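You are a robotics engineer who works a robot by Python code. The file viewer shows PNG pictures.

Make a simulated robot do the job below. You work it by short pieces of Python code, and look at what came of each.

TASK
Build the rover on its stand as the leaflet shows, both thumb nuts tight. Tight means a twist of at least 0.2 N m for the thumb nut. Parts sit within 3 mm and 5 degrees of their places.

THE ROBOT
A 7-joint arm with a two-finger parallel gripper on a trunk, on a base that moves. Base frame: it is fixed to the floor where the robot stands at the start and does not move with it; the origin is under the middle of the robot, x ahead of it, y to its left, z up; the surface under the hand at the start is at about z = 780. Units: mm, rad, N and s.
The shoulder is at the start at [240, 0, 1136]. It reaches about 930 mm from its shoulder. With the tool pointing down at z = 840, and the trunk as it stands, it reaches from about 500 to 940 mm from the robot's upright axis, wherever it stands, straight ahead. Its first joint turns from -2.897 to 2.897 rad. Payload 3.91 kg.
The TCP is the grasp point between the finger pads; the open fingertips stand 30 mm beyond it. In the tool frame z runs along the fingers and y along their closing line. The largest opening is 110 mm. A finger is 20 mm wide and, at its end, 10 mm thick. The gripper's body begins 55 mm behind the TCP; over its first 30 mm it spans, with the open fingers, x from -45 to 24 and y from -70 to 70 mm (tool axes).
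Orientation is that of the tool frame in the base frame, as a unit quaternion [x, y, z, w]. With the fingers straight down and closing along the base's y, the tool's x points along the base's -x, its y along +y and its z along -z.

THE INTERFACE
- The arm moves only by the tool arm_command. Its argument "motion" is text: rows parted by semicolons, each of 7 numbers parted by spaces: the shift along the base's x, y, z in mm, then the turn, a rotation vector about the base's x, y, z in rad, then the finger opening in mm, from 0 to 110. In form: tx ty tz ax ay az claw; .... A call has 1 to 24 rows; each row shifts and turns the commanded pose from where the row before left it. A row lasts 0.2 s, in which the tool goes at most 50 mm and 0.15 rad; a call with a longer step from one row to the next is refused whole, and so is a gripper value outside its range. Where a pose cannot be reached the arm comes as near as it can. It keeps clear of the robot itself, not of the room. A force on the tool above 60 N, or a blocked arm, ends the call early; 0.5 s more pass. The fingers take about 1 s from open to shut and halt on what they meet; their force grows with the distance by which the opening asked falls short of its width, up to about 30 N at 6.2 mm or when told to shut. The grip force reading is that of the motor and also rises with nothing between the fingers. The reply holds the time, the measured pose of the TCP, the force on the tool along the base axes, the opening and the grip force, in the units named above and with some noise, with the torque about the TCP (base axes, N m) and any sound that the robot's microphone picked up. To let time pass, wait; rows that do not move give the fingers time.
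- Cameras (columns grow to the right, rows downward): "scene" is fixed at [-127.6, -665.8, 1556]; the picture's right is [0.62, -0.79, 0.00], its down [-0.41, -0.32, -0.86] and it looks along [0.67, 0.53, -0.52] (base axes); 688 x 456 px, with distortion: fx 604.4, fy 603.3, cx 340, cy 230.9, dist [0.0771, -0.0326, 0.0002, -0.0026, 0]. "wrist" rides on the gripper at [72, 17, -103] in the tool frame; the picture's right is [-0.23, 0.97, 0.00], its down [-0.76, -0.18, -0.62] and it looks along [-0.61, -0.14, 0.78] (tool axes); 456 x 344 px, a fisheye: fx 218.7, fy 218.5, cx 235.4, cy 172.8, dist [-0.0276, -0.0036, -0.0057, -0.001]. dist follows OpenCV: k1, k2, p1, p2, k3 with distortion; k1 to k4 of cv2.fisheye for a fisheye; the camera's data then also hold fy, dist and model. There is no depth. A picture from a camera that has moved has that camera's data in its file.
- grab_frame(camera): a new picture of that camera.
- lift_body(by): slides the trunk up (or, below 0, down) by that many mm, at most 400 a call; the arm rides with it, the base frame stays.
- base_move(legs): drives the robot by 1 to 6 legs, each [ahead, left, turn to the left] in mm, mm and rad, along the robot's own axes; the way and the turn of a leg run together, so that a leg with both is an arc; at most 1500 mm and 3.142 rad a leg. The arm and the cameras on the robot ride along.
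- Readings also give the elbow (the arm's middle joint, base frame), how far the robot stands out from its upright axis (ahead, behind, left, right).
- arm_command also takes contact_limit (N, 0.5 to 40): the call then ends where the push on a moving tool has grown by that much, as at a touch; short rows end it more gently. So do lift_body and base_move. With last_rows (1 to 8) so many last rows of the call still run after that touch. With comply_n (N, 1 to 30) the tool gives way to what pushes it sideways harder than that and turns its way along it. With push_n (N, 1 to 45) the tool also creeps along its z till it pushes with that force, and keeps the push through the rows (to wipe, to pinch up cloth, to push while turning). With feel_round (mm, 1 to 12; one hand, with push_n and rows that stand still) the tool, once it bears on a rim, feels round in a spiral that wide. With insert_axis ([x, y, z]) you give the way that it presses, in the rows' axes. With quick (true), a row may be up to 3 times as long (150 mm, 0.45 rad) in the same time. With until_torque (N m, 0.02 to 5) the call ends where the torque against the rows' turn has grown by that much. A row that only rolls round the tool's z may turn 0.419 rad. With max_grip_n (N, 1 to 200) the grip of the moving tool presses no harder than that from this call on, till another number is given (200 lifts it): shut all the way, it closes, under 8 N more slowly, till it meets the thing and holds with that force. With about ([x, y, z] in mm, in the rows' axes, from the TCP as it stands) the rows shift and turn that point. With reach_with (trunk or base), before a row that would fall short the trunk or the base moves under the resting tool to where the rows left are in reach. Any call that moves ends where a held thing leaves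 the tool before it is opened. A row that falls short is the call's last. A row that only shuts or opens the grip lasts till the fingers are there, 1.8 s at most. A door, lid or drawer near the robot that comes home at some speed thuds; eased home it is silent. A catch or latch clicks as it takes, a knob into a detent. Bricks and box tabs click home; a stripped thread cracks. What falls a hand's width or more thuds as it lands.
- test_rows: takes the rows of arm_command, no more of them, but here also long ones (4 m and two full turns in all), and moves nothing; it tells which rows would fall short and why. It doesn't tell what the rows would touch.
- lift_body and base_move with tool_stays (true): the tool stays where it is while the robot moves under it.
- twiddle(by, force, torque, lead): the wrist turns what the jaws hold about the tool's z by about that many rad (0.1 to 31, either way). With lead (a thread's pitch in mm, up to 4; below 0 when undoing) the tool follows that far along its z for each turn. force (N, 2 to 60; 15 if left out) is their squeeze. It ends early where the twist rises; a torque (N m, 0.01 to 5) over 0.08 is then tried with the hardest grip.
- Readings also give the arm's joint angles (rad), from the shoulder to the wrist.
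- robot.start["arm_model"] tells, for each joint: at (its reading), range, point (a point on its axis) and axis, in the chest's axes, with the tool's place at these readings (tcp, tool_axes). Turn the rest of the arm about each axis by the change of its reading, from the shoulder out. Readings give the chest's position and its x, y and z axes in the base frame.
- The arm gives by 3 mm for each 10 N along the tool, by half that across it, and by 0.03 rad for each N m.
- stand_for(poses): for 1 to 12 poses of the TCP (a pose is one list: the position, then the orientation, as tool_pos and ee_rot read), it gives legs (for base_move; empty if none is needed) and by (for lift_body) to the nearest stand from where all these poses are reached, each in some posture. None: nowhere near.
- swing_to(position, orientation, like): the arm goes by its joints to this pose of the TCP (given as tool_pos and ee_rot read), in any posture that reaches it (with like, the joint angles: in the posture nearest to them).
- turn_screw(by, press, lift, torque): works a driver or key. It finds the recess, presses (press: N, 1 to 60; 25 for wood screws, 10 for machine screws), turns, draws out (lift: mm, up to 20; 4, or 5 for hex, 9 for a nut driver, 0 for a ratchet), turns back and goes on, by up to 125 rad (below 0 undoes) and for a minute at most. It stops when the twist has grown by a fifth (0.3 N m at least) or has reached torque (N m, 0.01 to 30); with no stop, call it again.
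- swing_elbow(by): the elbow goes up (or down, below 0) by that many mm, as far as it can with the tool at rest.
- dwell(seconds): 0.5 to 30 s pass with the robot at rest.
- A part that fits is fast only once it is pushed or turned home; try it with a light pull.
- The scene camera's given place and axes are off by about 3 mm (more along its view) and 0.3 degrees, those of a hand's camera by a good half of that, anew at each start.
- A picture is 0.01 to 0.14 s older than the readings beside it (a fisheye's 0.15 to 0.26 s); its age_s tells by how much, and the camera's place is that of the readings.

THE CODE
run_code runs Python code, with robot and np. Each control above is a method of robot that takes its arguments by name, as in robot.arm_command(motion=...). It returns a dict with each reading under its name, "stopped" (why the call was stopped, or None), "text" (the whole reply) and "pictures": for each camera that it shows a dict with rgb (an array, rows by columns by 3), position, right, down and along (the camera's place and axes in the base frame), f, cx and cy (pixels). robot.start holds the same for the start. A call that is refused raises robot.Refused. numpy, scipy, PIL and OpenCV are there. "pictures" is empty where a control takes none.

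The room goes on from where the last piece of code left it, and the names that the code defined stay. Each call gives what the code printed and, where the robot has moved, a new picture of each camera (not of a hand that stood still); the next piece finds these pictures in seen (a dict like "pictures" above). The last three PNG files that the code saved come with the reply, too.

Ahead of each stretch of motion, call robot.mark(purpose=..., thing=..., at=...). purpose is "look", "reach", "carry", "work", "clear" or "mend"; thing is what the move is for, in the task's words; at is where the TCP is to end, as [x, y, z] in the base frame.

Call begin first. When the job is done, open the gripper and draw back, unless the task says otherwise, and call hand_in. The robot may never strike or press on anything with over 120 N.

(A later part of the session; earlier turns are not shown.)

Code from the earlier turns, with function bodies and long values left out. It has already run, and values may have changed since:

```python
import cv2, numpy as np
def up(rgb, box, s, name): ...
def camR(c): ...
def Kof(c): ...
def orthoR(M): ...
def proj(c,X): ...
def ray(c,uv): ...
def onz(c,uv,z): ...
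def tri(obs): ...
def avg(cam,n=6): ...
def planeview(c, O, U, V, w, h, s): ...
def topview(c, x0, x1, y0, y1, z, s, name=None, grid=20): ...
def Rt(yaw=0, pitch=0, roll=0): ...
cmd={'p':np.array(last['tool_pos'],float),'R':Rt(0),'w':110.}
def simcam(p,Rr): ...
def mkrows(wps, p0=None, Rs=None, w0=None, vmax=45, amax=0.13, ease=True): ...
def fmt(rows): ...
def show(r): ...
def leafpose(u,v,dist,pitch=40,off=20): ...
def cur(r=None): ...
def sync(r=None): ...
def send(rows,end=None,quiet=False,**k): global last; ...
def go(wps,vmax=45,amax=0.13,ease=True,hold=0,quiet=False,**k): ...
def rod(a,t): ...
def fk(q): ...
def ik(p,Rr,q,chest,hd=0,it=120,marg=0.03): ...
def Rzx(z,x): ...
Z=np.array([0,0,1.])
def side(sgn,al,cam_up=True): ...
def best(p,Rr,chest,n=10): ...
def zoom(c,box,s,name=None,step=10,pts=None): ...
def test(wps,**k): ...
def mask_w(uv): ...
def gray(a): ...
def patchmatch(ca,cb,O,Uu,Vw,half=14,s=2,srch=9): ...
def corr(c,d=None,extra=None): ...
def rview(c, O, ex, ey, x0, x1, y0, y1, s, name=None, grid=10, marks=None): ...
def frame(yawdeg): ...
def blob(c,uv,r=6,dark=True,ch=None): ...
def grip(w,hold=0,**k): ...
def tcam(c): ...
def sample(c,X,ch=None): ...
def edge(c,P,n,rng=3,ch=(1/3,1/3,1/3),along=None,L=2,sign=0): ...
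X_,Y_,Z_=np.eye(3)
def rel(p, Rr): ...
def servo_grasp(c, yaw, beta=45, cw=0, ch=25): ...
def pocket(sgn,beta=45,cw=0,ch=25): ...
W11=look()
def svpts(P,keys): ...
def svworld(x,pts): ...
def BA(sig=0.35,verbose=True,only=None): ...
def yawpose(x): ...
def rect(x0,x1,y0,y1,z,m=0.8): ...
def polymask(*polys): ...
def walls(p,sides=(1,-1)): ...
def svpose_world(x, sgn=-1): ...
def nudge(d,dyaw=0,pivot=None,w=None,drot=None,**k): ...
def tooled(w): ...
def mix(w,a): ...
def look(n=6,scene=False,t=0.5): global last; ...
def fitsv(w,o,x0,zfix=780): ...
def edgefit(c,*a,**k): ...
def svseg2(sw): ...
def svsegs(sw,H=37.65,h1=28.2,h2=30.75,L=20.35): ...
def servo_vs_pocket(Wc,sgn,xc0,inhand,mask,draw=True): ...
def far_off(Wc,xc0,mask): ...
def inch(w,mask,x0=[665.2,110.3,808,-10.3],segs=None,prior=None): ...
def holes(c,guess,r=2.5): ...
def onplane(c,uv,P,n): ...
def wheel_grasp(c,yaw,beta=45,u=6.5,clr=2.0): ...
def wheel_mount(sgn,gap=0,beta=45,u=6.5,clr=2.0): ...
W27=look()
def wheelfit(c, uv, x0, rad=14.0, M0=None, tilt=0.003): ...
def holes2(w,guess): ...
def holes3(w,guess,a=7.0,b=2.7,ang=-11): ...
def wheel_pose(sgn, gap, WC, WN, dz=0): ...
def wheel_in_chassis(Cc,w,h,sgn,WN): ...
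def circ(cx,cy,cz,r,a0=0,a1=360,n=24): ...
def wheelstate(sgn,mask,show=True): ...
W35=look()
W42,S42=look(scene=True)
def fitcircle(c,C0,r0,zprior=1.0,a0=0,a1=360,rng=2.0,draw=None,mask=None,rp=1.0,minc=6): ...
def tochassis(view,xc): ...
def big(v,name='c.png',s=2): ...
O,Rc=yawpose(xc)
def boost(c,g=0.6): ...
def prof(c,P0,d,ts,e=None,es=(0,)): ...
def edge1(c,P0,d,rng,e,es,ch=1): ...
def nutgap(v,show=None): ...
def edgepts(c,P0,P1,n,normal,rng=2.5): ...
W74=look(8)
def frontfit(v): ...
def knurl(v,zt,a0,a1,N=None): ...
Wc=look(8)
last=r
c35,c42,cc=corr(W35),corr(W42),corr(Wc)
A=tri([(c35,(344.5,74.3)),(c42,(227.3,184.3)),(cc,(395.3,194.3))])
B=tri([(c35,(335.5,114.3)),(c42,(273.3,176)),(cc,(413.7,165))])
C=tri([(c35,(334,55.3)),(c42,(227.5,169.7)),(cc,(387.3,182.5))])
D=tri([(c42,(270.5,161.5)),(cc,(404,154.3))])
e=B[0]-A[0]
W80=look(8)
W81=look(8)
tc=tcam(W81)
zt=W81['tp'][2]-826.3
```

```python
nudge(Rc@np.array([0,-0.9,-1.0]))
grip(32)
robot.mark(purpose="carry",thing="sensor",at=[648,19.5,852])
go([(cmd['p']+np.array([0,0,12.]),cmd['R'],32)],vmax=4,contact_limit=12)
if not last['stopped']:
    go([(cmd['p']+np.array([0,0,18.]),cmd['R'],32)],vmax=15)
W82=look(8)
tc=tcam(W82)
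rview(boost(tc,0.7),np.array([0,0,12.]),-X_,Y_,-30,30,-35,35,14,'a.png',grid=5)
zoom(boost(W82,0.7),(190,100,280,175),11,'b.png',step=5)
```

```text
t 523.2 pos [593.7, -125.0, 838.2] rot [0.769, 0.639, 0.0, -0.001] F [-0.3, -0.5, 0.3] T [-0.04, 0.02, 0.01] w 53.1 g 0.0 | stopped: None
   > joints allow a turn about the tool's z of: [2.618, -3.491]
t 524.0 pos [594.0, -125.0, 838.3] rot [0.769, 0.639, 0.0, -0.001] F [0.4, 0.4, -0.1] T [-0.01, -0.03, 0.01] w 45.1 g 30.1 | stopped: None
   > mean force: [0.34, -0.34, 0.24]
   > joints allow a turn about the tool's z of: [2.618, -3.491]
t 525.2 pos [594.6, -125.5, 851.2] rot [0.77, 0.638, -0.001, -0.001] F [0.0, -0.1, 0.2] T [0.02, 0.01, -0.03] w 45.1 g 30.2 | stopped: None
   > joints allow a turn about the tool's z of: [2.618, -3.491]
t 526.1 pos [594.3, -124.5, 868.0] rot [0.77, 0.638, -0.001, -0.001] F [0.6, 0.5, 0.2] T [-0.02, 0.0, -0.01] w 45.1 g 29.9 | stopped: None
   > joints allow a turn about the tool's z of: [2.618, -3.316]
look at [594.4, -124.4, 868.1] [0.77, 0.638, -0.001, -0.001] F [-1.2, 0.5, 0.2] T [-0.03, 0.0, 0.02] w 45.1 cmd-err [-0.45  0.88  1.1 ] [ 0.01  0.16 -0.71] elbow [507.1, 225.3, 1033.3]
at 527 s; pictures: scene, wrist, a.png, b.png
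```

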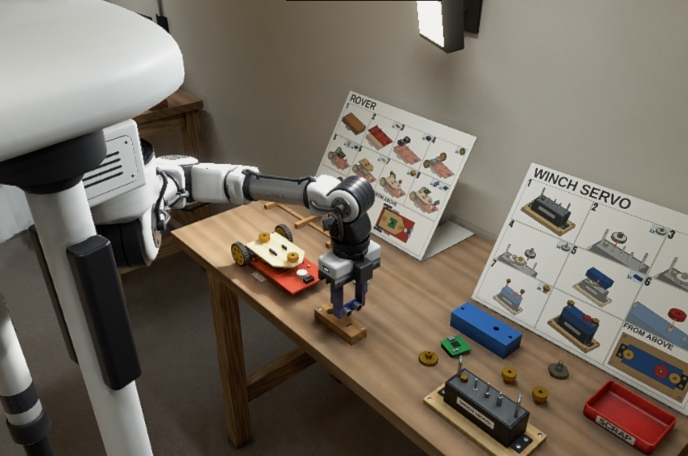

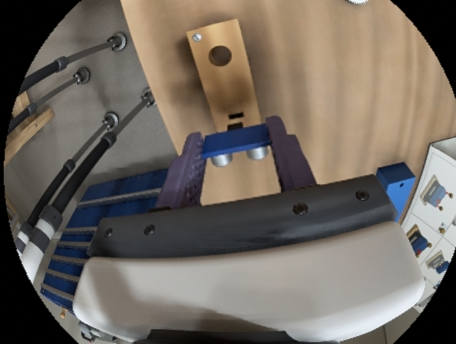

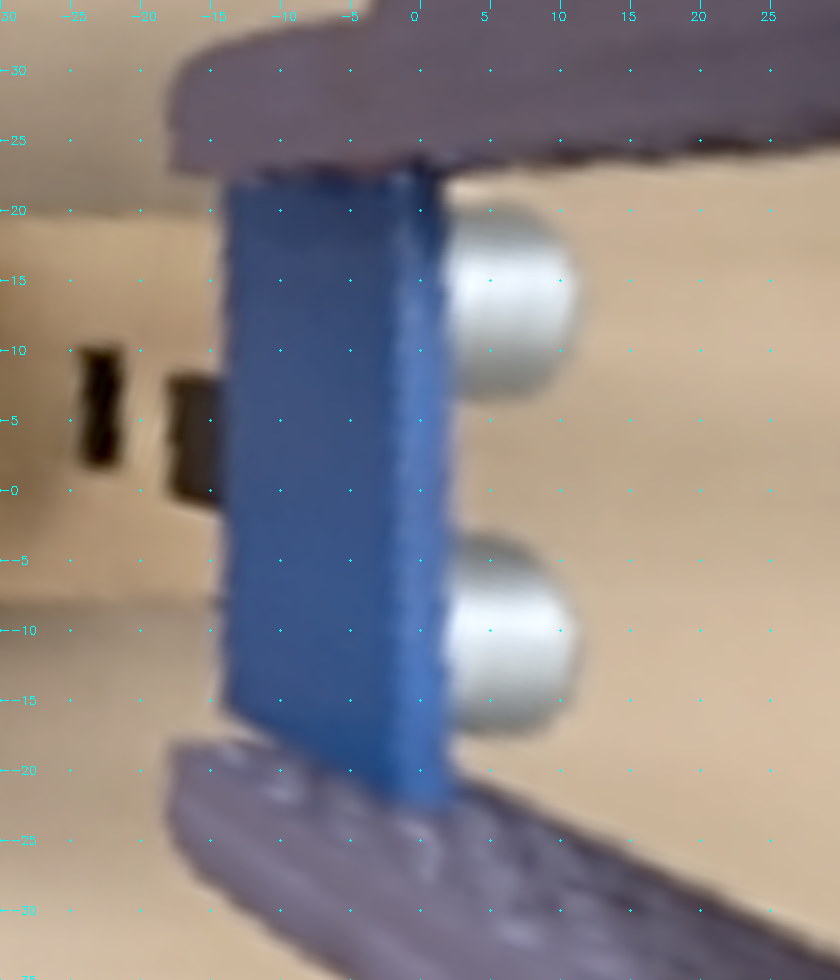

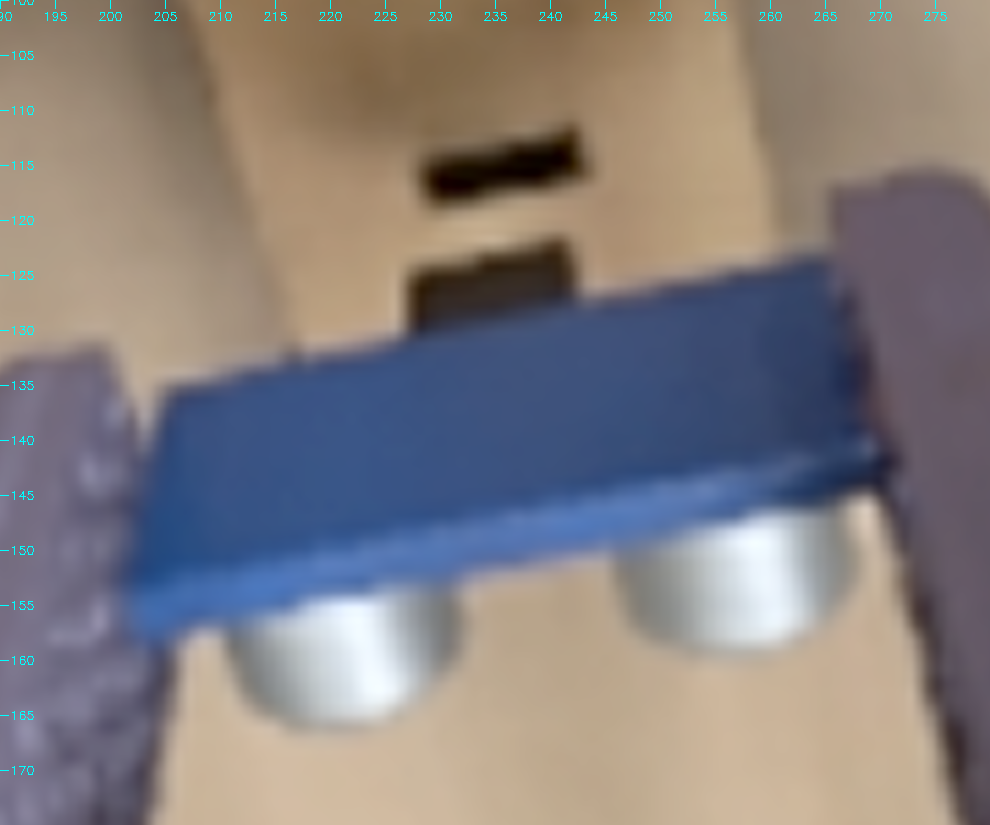

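```python
ps=O+Rc@np.array([92.4,-0.6,0]); print(ps)
robot.mark(purpose="carry",thing="sensor",at=[ps[0],ps[1],854])
go([(np.array([602,-100,880.]),Rt(-100.2),32),(np.array([ps[0]-2,ps[1]-8,882.]),Rt(-100.2),32),(np.array([ps[0],ps[1],872.]),Rt(-100.2),32)])
W83=look(8)
tc=tcam(W83)
zt=W83['tp'][2]-816.5; print(zt)
rview(boost(tc,0.7),np.array([0,0,zt]),-X_,Y_,-45,25,-55,55,10,'a.png',grid=5)
zoom(boost(W83,0.7),(200,90,275,155),13,'b.png',step=5)
```

```text
[647.65  19.82 807.9 ]
t 528.1 pos [645.4, 21.2, 870.8] rot [0.77, 0.638, -0.001, -0.001] F [0.4, -0.3, -1.0] T [-0.03, 0.02, -0.02] w 45.1 g 30.0 | stopped: None
   > joints allow a turn about the tool's z of: [2.269, -3.84]
look at [645.5, 21.4, 870.6] [0.77, 0.638, -0.001, -0.001] F [-0.4, 0.2, 0.3] T [0.0, 0.0, 0.01] w 45.1 cmd-err [-2.15  1.58 -1.4 ] [ 0.01  0.16 -0.51] elbow [422.0, 301.6, 1050.3]
54.10000000000002
at 529 s; pictures: scene, wrist, a.png, b.png
```

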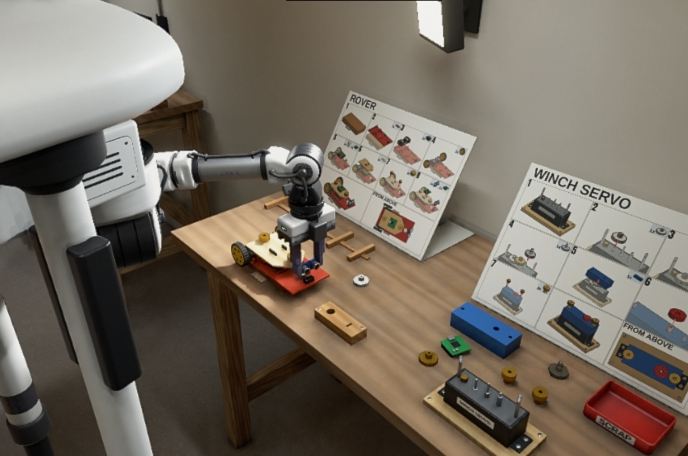

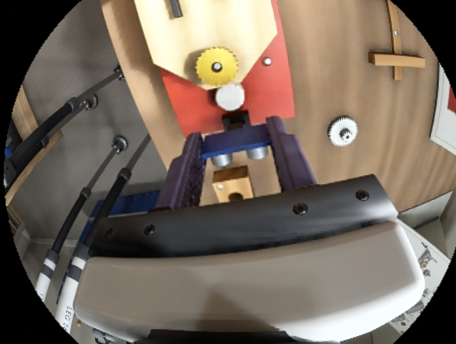

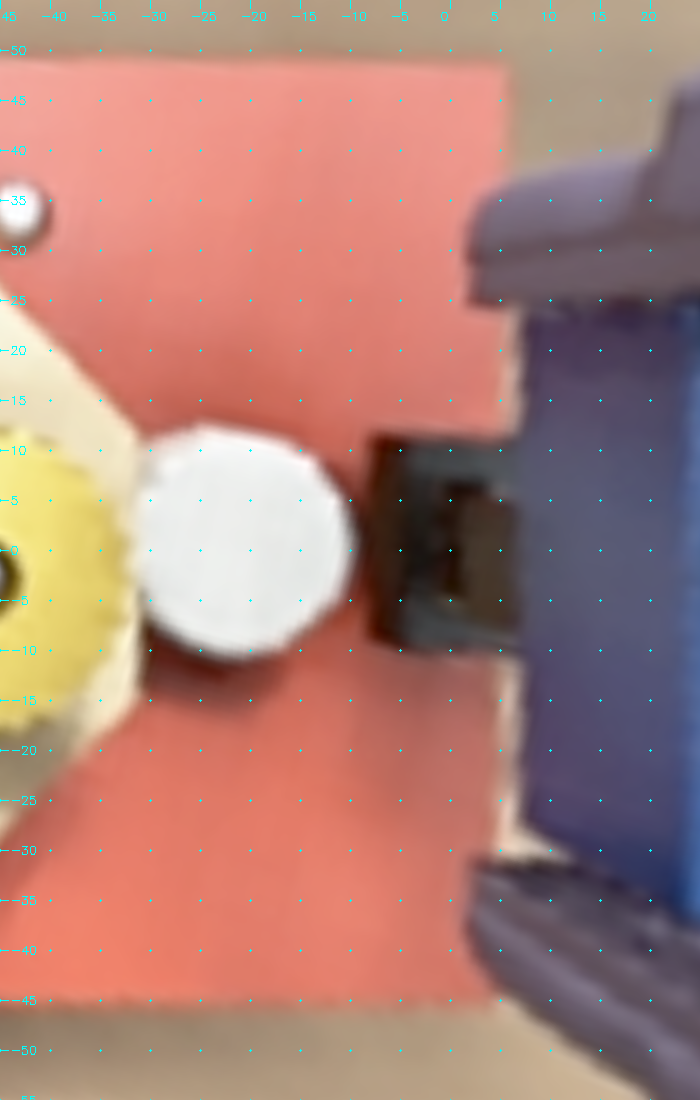

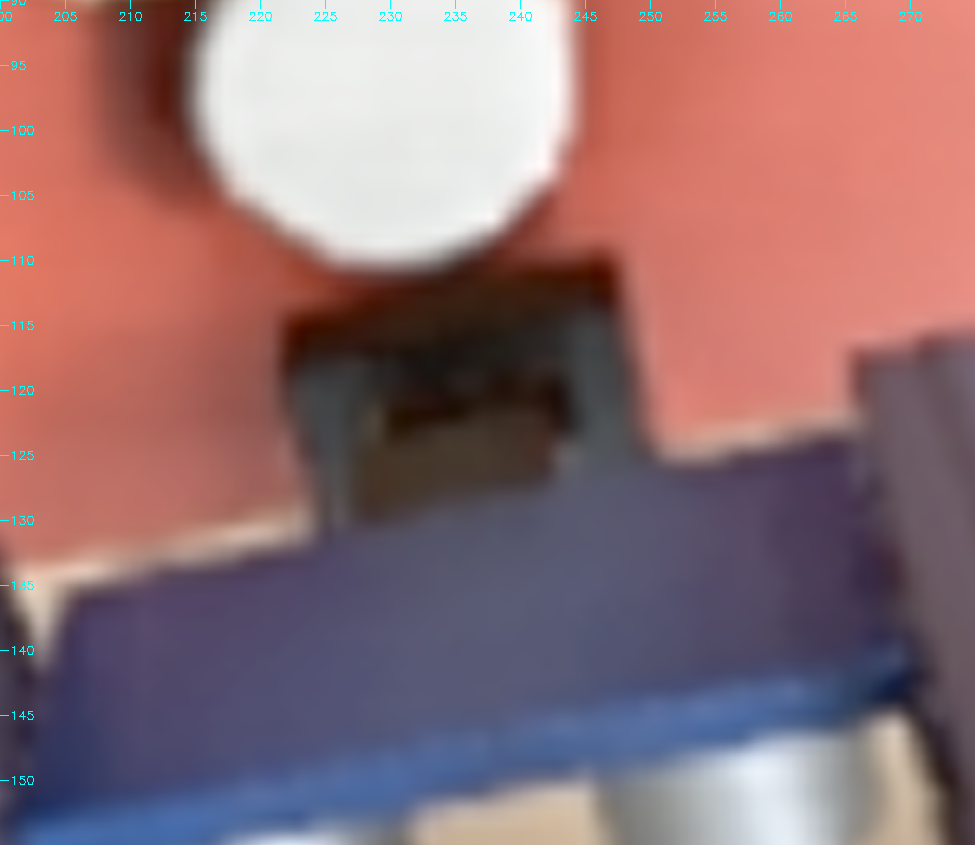

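```python
nudge(Rc@np.array([1.2,0.6,-5.0]),dyaw=-0.4,vmax=4,contact_limit=4)
W84=look(10)
def sock(v):
    tc=tcam(v); zt=v['tp'][2]-816.5; zp=zt+8.5
    a=edge1(tc,np.array([10,50,zp]),Y_,3,X_,np.arange(-10,10.)); b=edge1(tc,np.array([10,-50,zp]),Y_,3,X_,np.arange(-10,10.))
    w=100+a-b; k=100/w
    f1=edge1(tc,np.array([-8,44,zp]),-X_,3,Y_,np.arange(-4,4.)); f2=edge1(tc,np.array([-8,-43,zp]),-X_,3,Y_,np.arange(-4,4.))
    print('plate z',round((zp+103)*k-103,2),'lat',round(17+((a+b)/2-17)*k,2),'front',round((80+f1)*k-72,2),round((80+f2)*k-72,2))
    s1=edge1(tc,np.array([2,11,zt]),Y_,2.5,X_,np.arange(-2,2.1)); s2=edge1(tc,np.array([2,-11,zt]),Y_,2.5,X_,np.arange(-2,2.1))
    r1=edge1(tc,np.array([5.7,0,zp]),-X_,2.5,Y_,np.array([-9,-8,-7,7,8,9.]))
    print('socket lat',round(17+((s1+s2)/2-17)*k,2),'width',round((22+s1-s2)*k,2),'rear foot',round((72-5.7+r1)*k-72,2))
    return tc,zt
sock(W83); tc,zt=sock(W84)
rview(boost(tc,0.6),np.array([0,0,zt]),-X_,Y_,-20,15,-20,20,22,'a.png',grid=5)
```

```text
t 529.6 pos [646.0, 19.0, 867.7] rot [0.773, 0.635, -0.001, -0.001] F [-0.2, 0.8, -0.4] T [0.01, 0.0, -0.01] w 45.1 g 29.7 | stopped: None
   > joints allow a turn about the tool's z of: [2.269, -3.84]
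look at [646.0, 19.1, 867.7] [0.773, 0.635, -0.001, -0.001] F [0.3, -0.3, 1.0] T [-0.01, 0.0, 0.03] w 45.1 cmd-err [-2.02  0.57  0.7 ] [ 0.01  0.16 -0.6 ] elbow [421.7, 299.4, 1046.9]
plate z 65.25 lat 0.93 front 10.99 7.1
socket lat 0.32 width 22.37 rear foot -3.7
plate z 60.07 lat -0.38 front 7.35 5.61
socket lat -0.49 width 22.2 rear foot -6.91
at 530 s; pictures: scene, wrist, a.png
```

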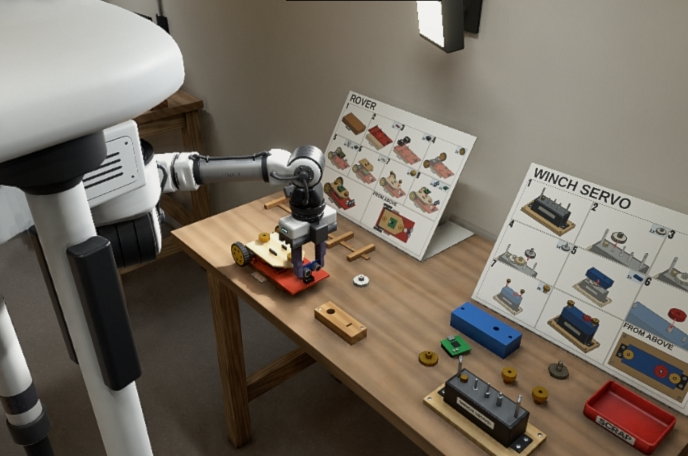

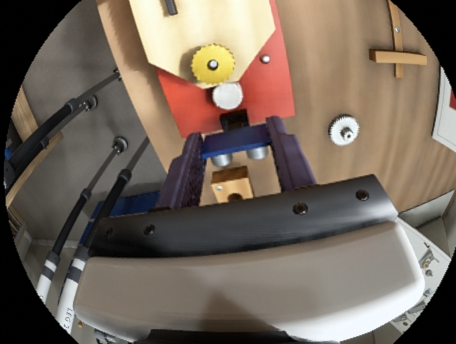

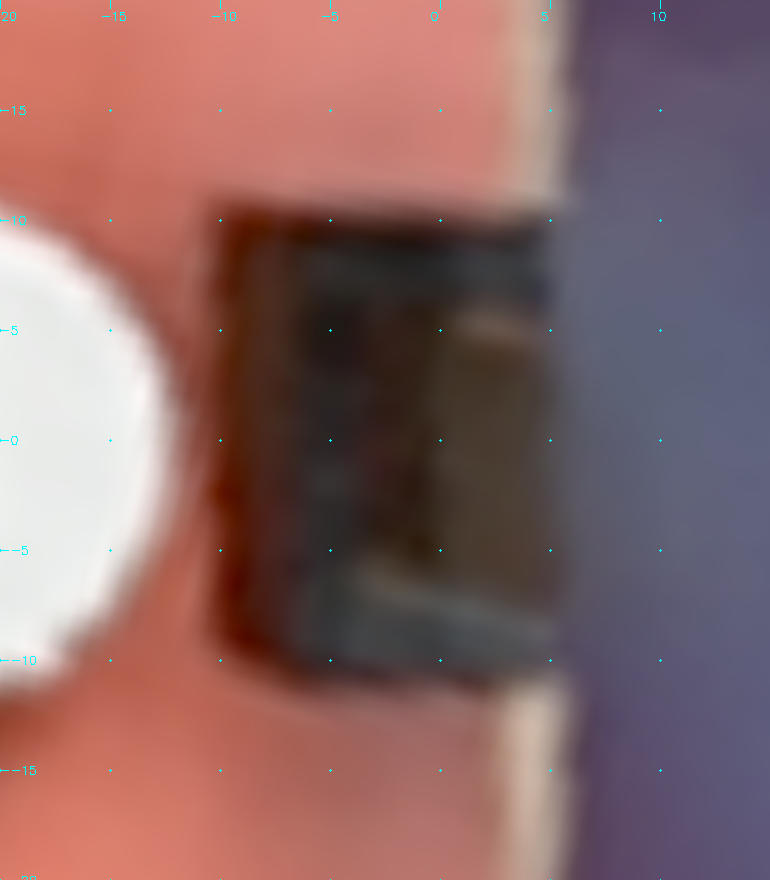

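```python
d=Rc@np.array([-0.7,-0.3,0])
go([(cmd['p']+d+np.array([0,0,-1.0]),cmd['R'],32),(cmd['p']+d+np.array([0,0,-19]),cmd['R'],32)],vmax=1.2,ease=False,contact_limit=5)
print([l for l in last['text'].split('\n') if 'heard' in l])
W85=look(10)
tc,zt=sock(W85)
rview(boost(tc,0.6),np.array([0,0,zt]),-X_,Y_,-20,15,-20,20,22,'a.png',grid=5)
```

```text
t 533.8 pos [648.9, 20.2, 855.0] rot [0.772, 0.636, -0.003, 0.0] F [0.0, 0.8, 0.2] T [-0.13, 0.02, 0.0] w 45.1 g 29.8 | stopped: stopped in row 16: the force on the tool changed by as much as was asked; the commanded pose now lies on the row's line, as far along as the tool got
   > joints allow a turn about the tool's z of: [2.269, -3.84]
   > heard: snap
   > stopped in row 16: the force on the tool changed by as much as was asked; the commanded pose now lies on the row's line, as far along as the tool got
['heard: snap']
look at [648.8, 20.2, 855.0] [0.772, 0.636, -0.003, 0.0] F [0.7, 1.7, -0.7] T [-0.16, 0.0, -0.02] w 45.1 cmd-err [-0.1  0.   0. ] [0. 0. 0.] elbow [415.5, 299.9, 1041.2]
plate z 46.89 lat -0.17 front 7.85 7.77
socket lat 0.05 width 21.9 rear foot -6.57
at 534 s; pictures: scene, wrist, a.png
```

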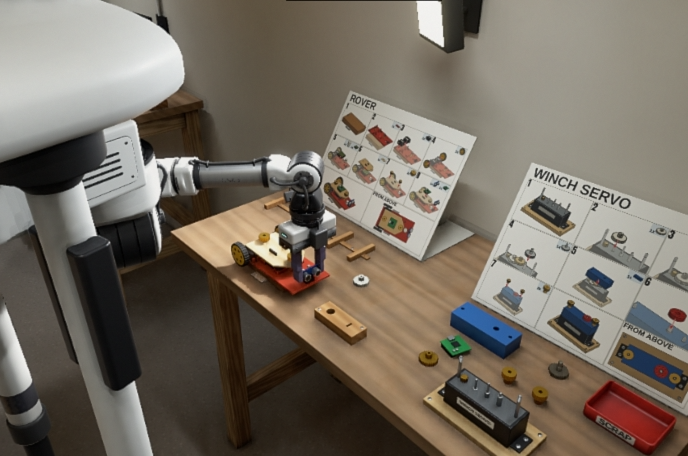

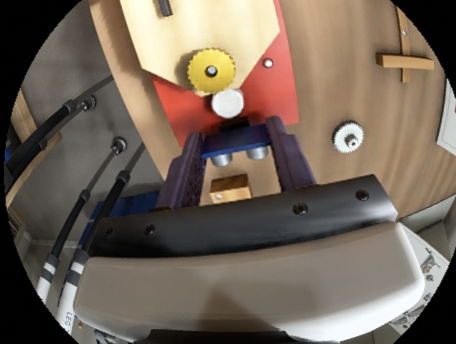

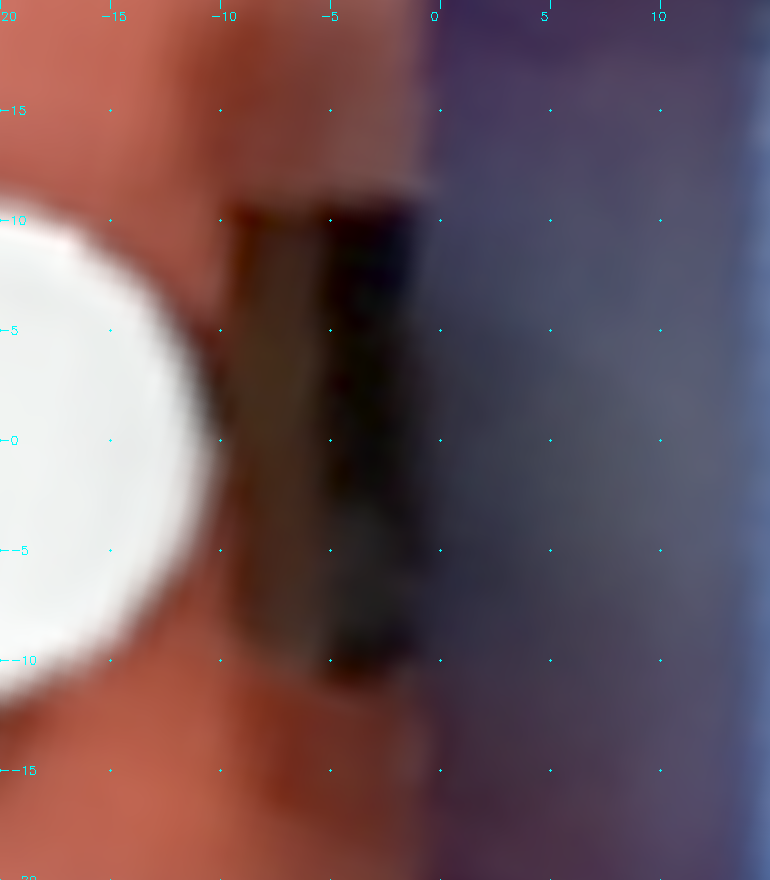

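```python
tc=tcam(W74)
rview(boost(tc,0.7),np.array([10,0,0.]),Y_,-Z,-60,60,-40,60,7,'a.png',grid=5)
print(W74['width'])
topview(corr(W27),620,780,-380,-230,790,6,'b.png',grid=10)
topview(corr(W11),620,780,-380,-230,790,6,'c.png',grid=10)
```

```text
34.6
at 534 s; pictures: a.png, b.png, c.png
```

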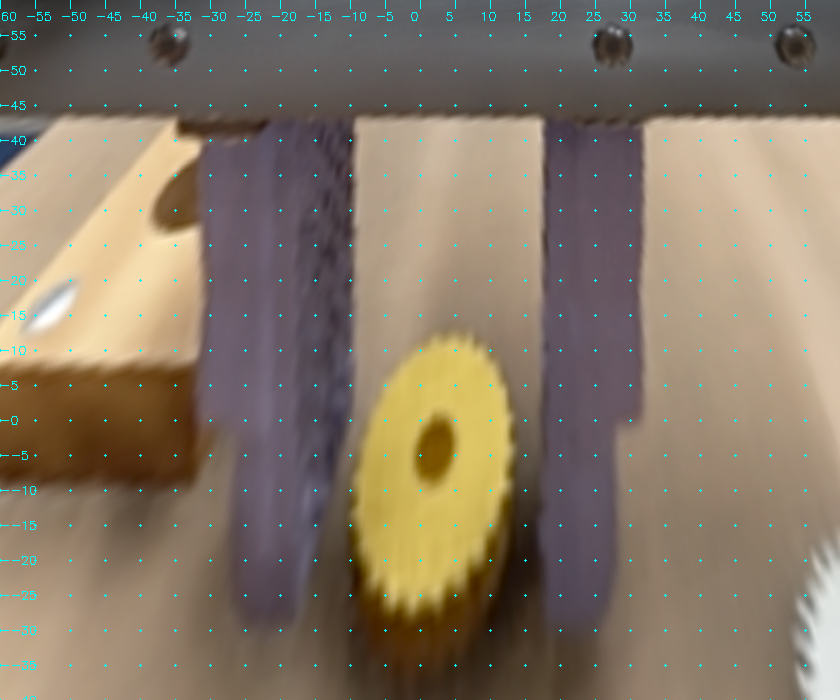

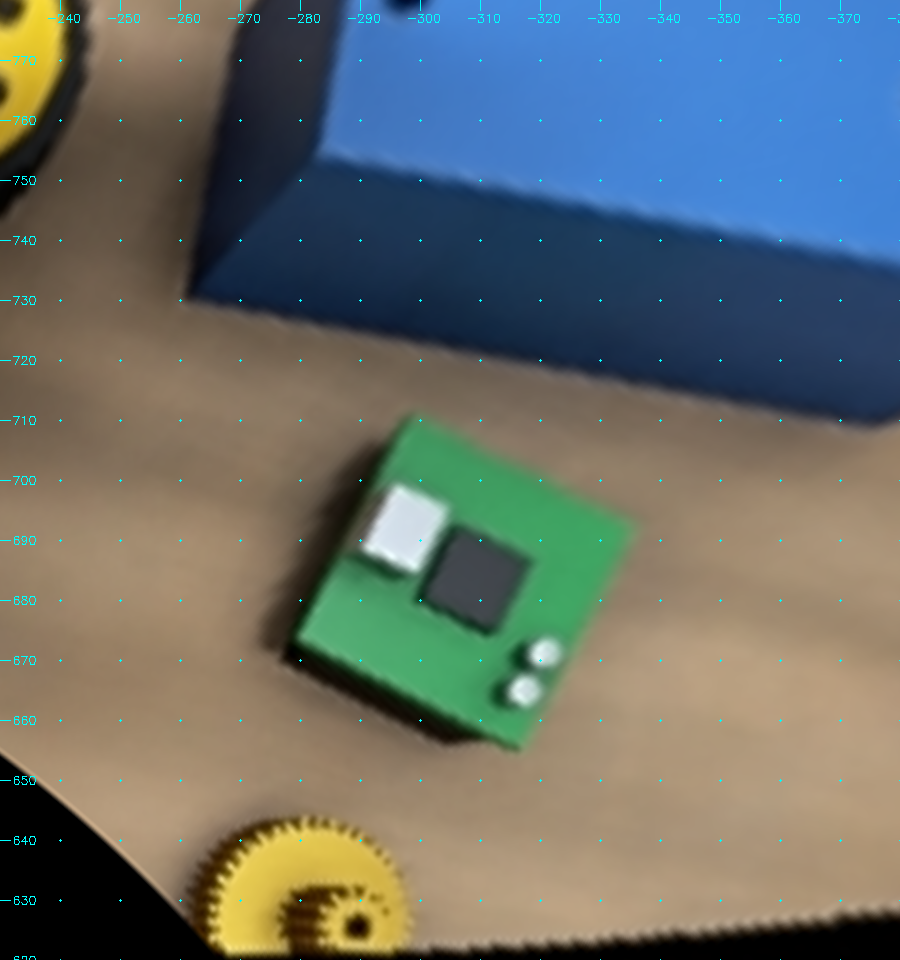

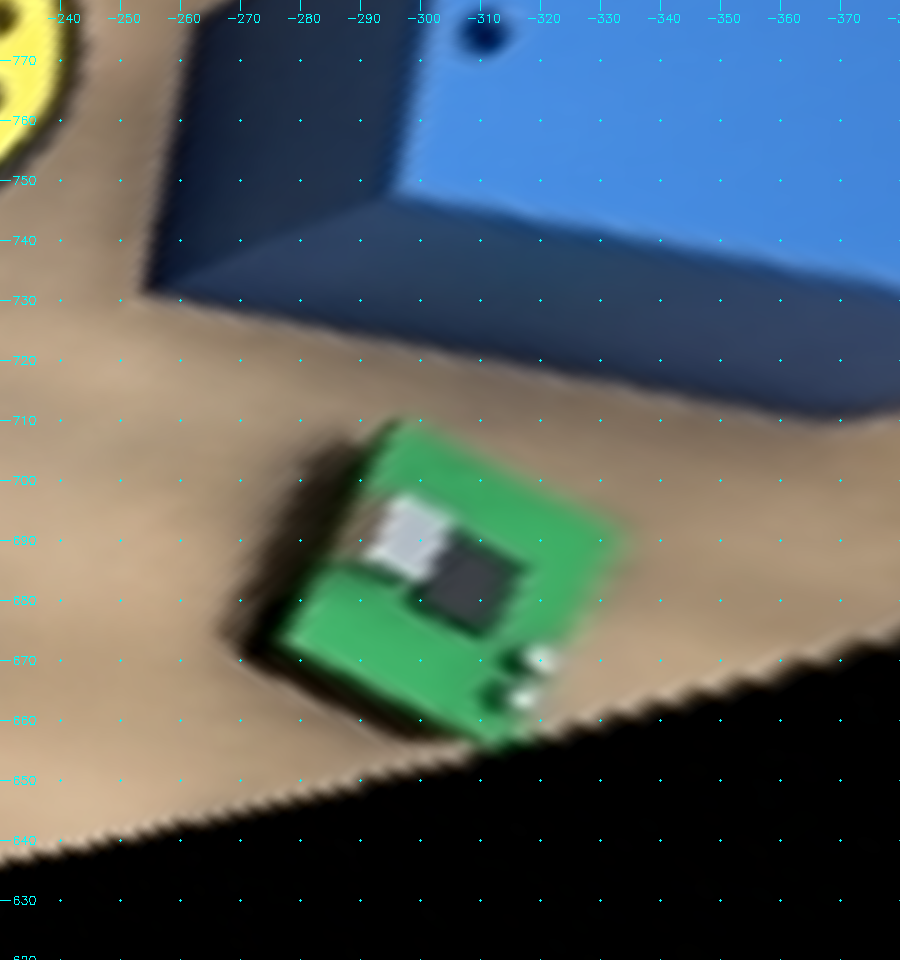

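```python
S3=avg('scene',8)
zoom(S3,(410,320,550,440),7,'a.png')
zoom(boost(W35),(20,90,150,230),7,'b.png')
```

```text
at 534 s; pictures: a.png, b.png
```

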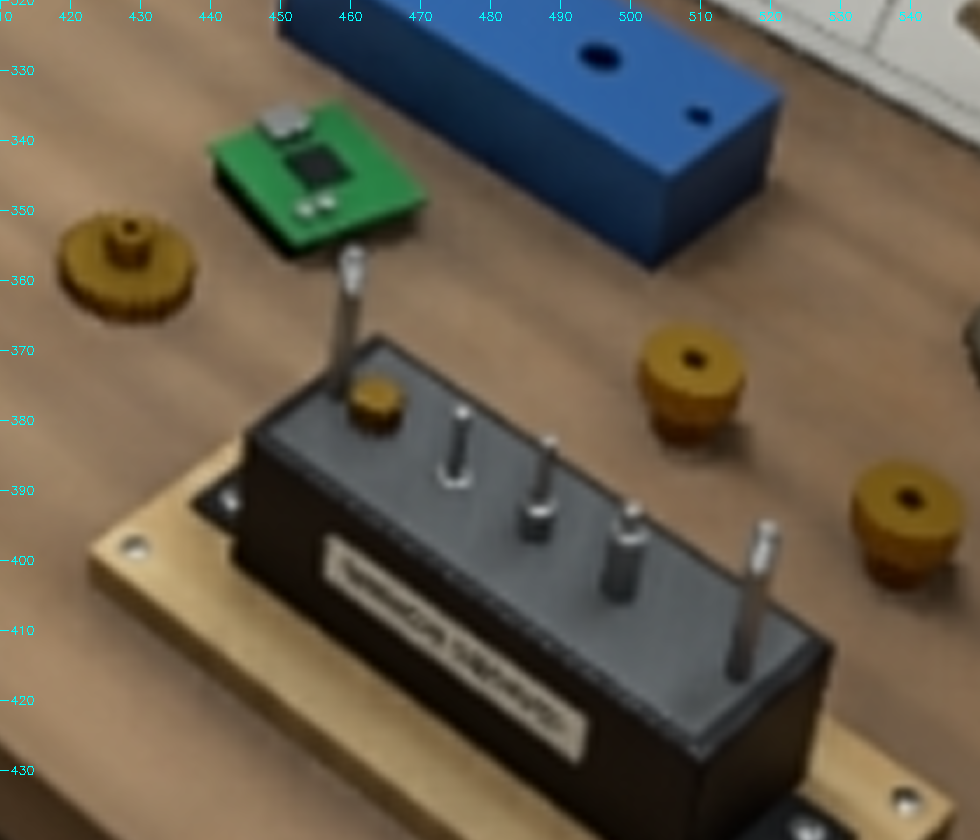

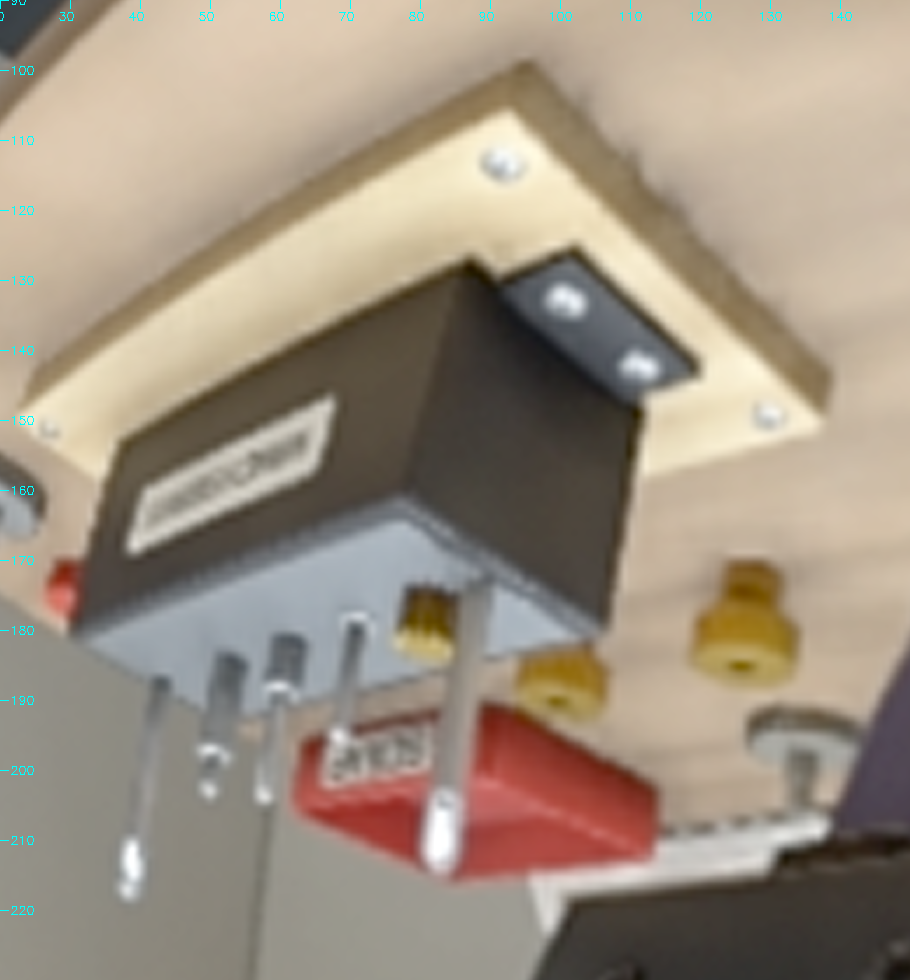

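```python
try: cs=corr(S3)
except Exception as e: print(e); cs=S3
print(tri([(cs,(460.3,355.5)),(corr(W35),(82.8,213.5))]))
print(tri([(S3,(460.3,355.5)),(corr(W35),(82.8,213.5))]))
test([(np.array([648.8,20.2,895.]),Rt(-100.7),55),(np.array([683,-290,895.]),Rt(-115),50),(np.array([683,-306,812.]),Rt(-115),50)])
```

```text
(array([ 569.75, -367.52,  879.22]), [0.15, 0.15])
(array([ 569.17, -365.98,  879.87]), [0.18, 0.18])
every row is in reach
at 534 s; pictures: scene, wrist
```

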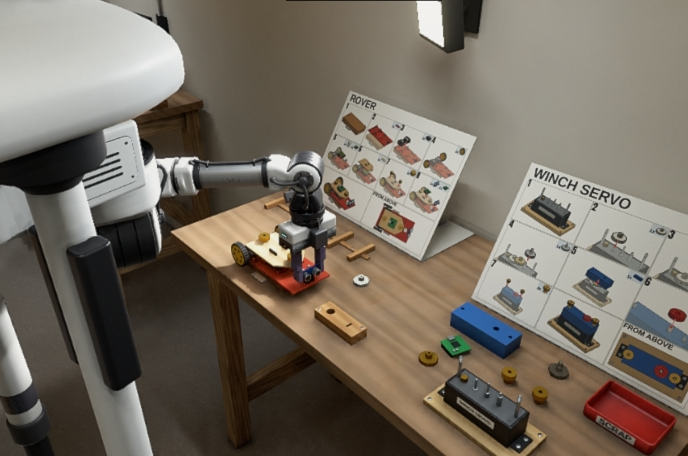

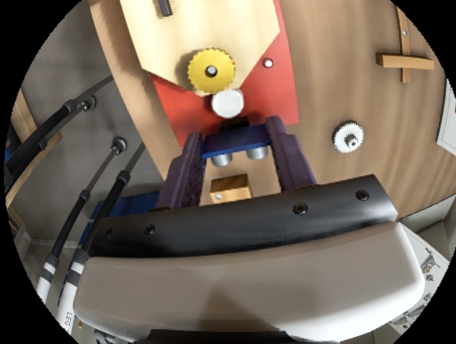

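```python
robot.mark(purpose="clear",thing="sensor",at=[648.8,20.2,892])
grip(55)
go([(cmd['p']+np.array([0,0,35.]),cmd['R'],55)],vmax=20)
robot.mark(purpose="reach",thing="green board",at=[683,-306,812])
go([(np.array([653,-20,898.]),Rt(-102.5),55),(np.array([680,-280,890.]),Rt(-114),50),(np.array([683,-306,872.]),Rt(-115),50),(np.array([683,-306,850.]),Rt(-115),50)])
W86=look(10)
tc=tcam(W86)
zt=W86['tp'][2]-790; print(zt)
rview(boost(tc,0.7),np.array([0,0,zt]),-X_,Y_,-45,45,-50,55,10,'a.png',grid=5)
```

```text
t 535.1 pos [648.6, 19.7, 855.0] rot [0.772, 0.636, -0.002, 0.0] F [0.7, -0.1, 0.4] T [-0.01, -0.02, -0.02] w 55.0 g 0.2 | stopped: None
   > mean force: [0.27, 0.45, -0.05]
   > joints allow a turn about the tool's z of: [2.269, -3.84]
t 536.2 pos [648.0, 19.3, 890.0] rot [0.772, 0.636, -0.002, 0.0] F [0.8, -0.2, 0.7] T [-0.01, -0.02, -0.02] w 55.0 g 0.1 | stopped: None
   > joints allow a turn about the tool's z of: [2.269, -3.84]
t 538.5 pos [683.0, -305.7, 850.1] rot [0.845, 0.535, 0.001, 0.0] F [-0.3, -0.8, -0.6] T [-0.01, -0.04, 0.0] w 50.7 g 0.0 | stopped: None
   > joints allow a turn about the tool's z of: [2.269, -3.84]
look at [683.0, -305.4, 850.3] [0.845, 0.535, 0.001, 0.0] F [0.2, 0.3, 0.0] T [0.01, 0.0, 0.04] w 50.7 cmd-err [0.  0.6 0.3] [ 0.06 -0.1  -0.32] elbow [589.9, 43.6, 1050.3]
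60.299999999999955
at 539 s; pictures: scene, wrist, a.png
```

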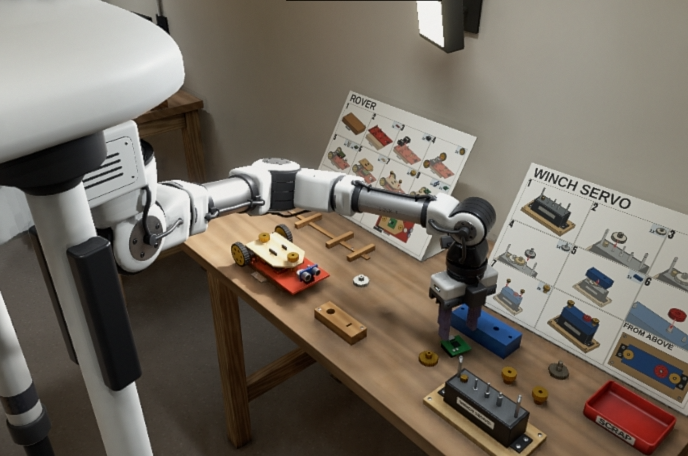

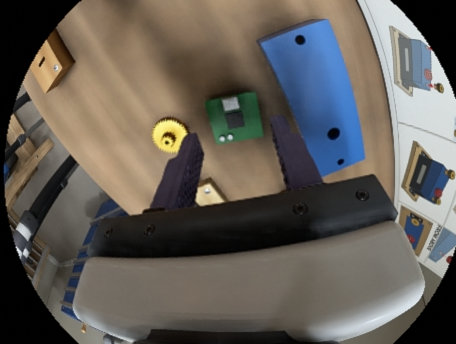

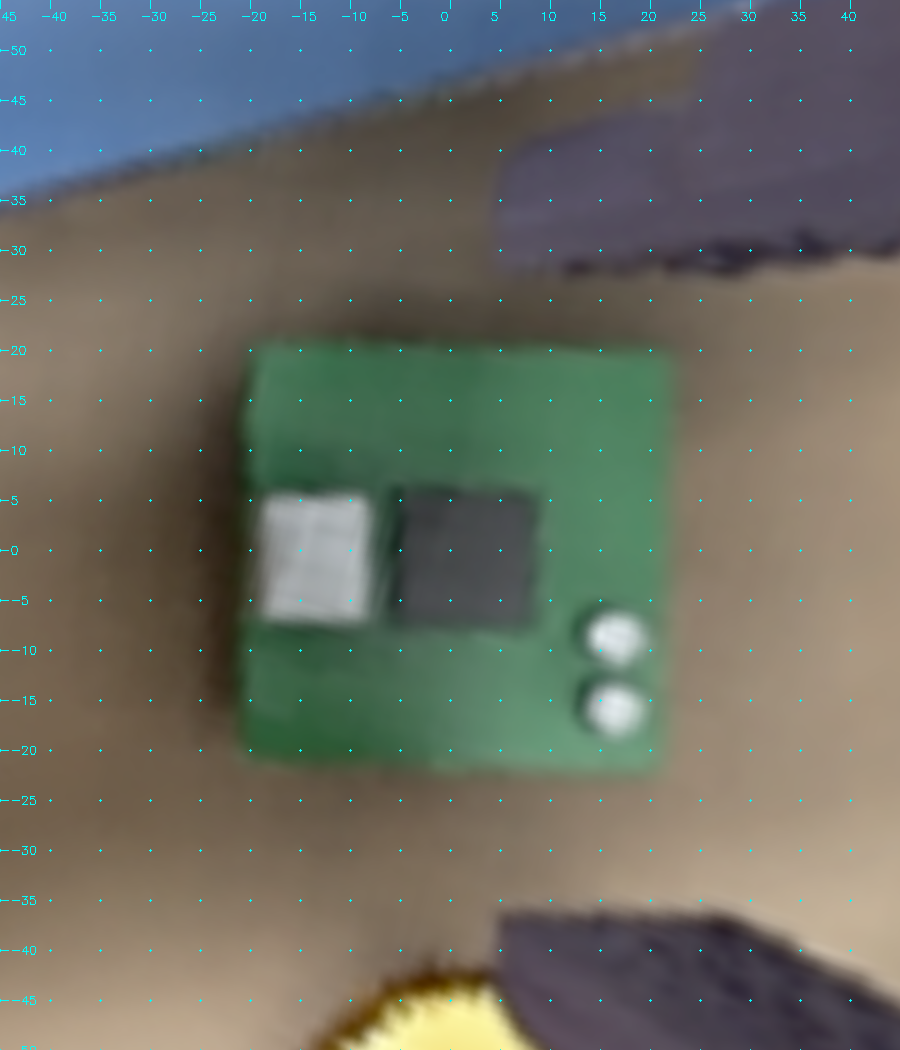

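```python
d=W86['tR'].apply([-0.7,-0.5,0]); d[2]=-37
nudge(d,dyaw=-1.7,vmax=14,contact_limit=5)
W87=look(10)
tc=tcam(W87)
zt=W87['tp'][2]-790; print(zt)
rview(boost(tc,0.6),np.array([0,0,zt]),-X_,Y_,-40,35,-40,45,12,'a.png',grid=5)
```

```text
t 541.0 pos [680.0, -306.8, 812.7] rot [0.852, 0.523, 0.001, 0.0] F [0.1, -0.2, -0.1] T [0.02, -0.01, 0.02] w 50.7 g 0.1 | stopped: None
   > joints allow a turn about the tool's z of: [2.269, -3.84]
look at [680.0, -306.7, 812.9] [0.852, 0.523, 0.001, 0.0] F [0.2, 0.2, -0.2] T [-0.02, -0.02, -0.04] w 50.7 cmd-err [-2.25 -0.28 -0.1 ] [ 0.06 -0.1  -0.21] elbow [584.1, 42.1, 1028.0]
22.899999999999977
at 542 s; pictures: scene, wrist, a.png
```

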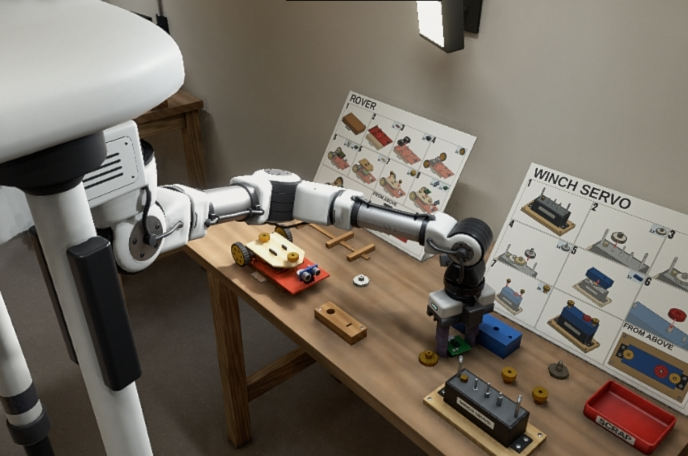

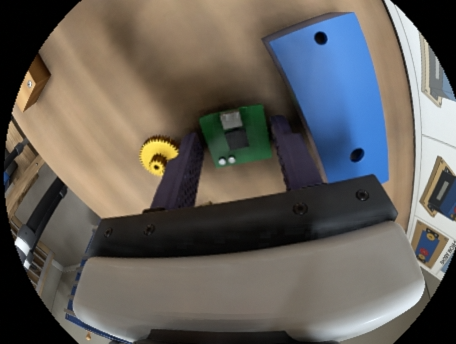

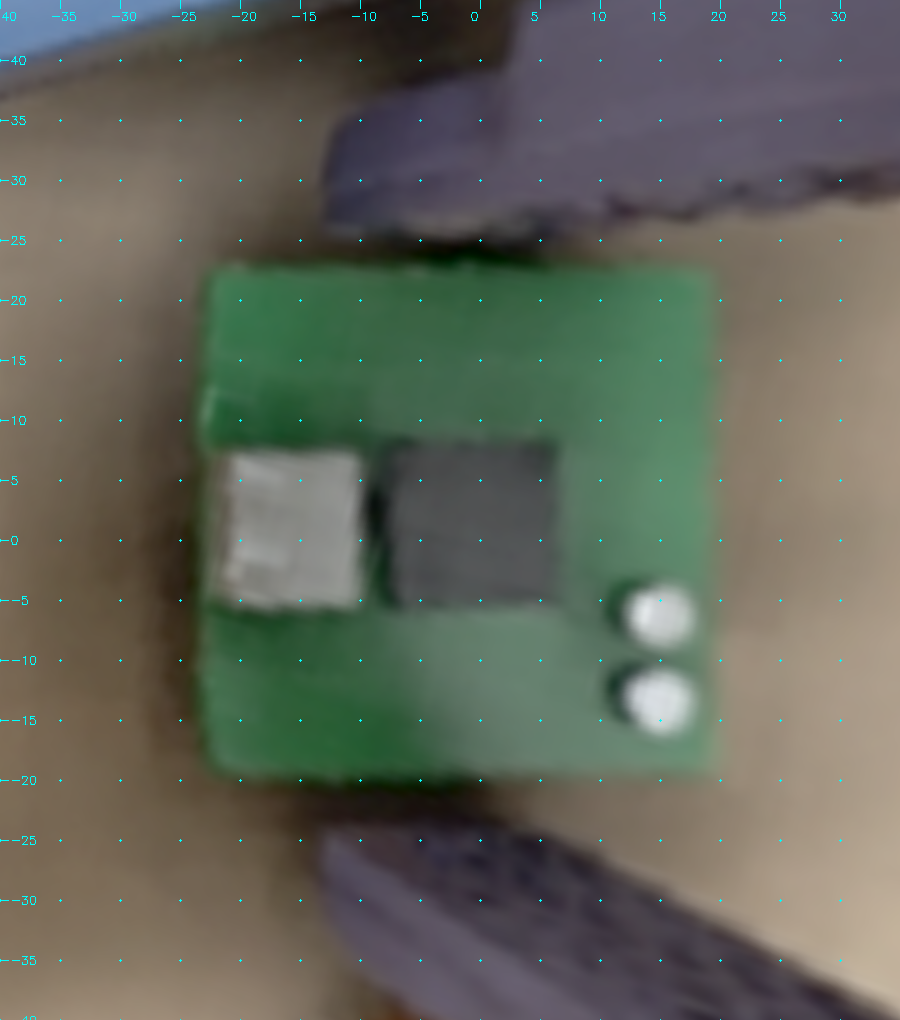

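```python
d=W87['tR'].apply([1.2,1.5,0]); d[2]=0
nudge(d)
grip(29)
robot.mark(purpose="carry",thing="green board",at=[667.5,122,866])
go([(cmd['p']+np.array([0,0,50.]),cmd['R'],29)],vmax=22)
W88=look(10)
tc=tcam(W88)
rview(boost(tc,0.6),np.array([0,0,22.9]),-X_,Y_,-40,35,-40,45,12,'a.png',grid=5)
S4=avg('scene',10); zoom(S4,(425,285,490,345),14,'b.png',step=5)
```

```text
t 542.0 pos [682.9, -306.0, 812.5] rot [0.852, 0.523, 0.001, 0.0] F [0.4, 0.5, -0.3] T [0.04, -0.01, 0.04] w 50.7 g 0.2 | stopped: None
   > joints allow a turn about the tool's z of: [2.269, -3.84]
t 542.8 pos [682.7, -306.3, 812.5] rot [0.853, 0.523, 0.006, 0.0] F [0.1, -0.2, 0.1] T [-0.01, -0.06, 0.04] w 41.4 g 29.7 | stopped: None
   > mean force: [0.06, -0.15, -0.21]
   > joints allow a turn about the tool's z of: [2.269, -3.84]
t 544.0 pos [681.7, -305.8, 863.6] rot [0.853, 0.523, 0.006, 0.0] F [-0.5, -0.7, -0.5] T [0.03, 0.01, 0.01] w 41.4 g 29.8 | stopped: None
   > joints allow a turn about the tool's z of: [2.269, -3.84]
look at [681.8, -305.7, 863.1] [0.853, 0.523, 0.006, 0.0] F [0.2, 1.3, -0.3] T [-0.03, -0.01, -0.04] w 41.4 cmd-err [-2.33  0.33  0.1 ] [ 0.36 -0.58 -0.27] elbow [590.6, 42.6, 1056.8]
at 544 s; pictures: scene, wrist, a.png, b.png
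```

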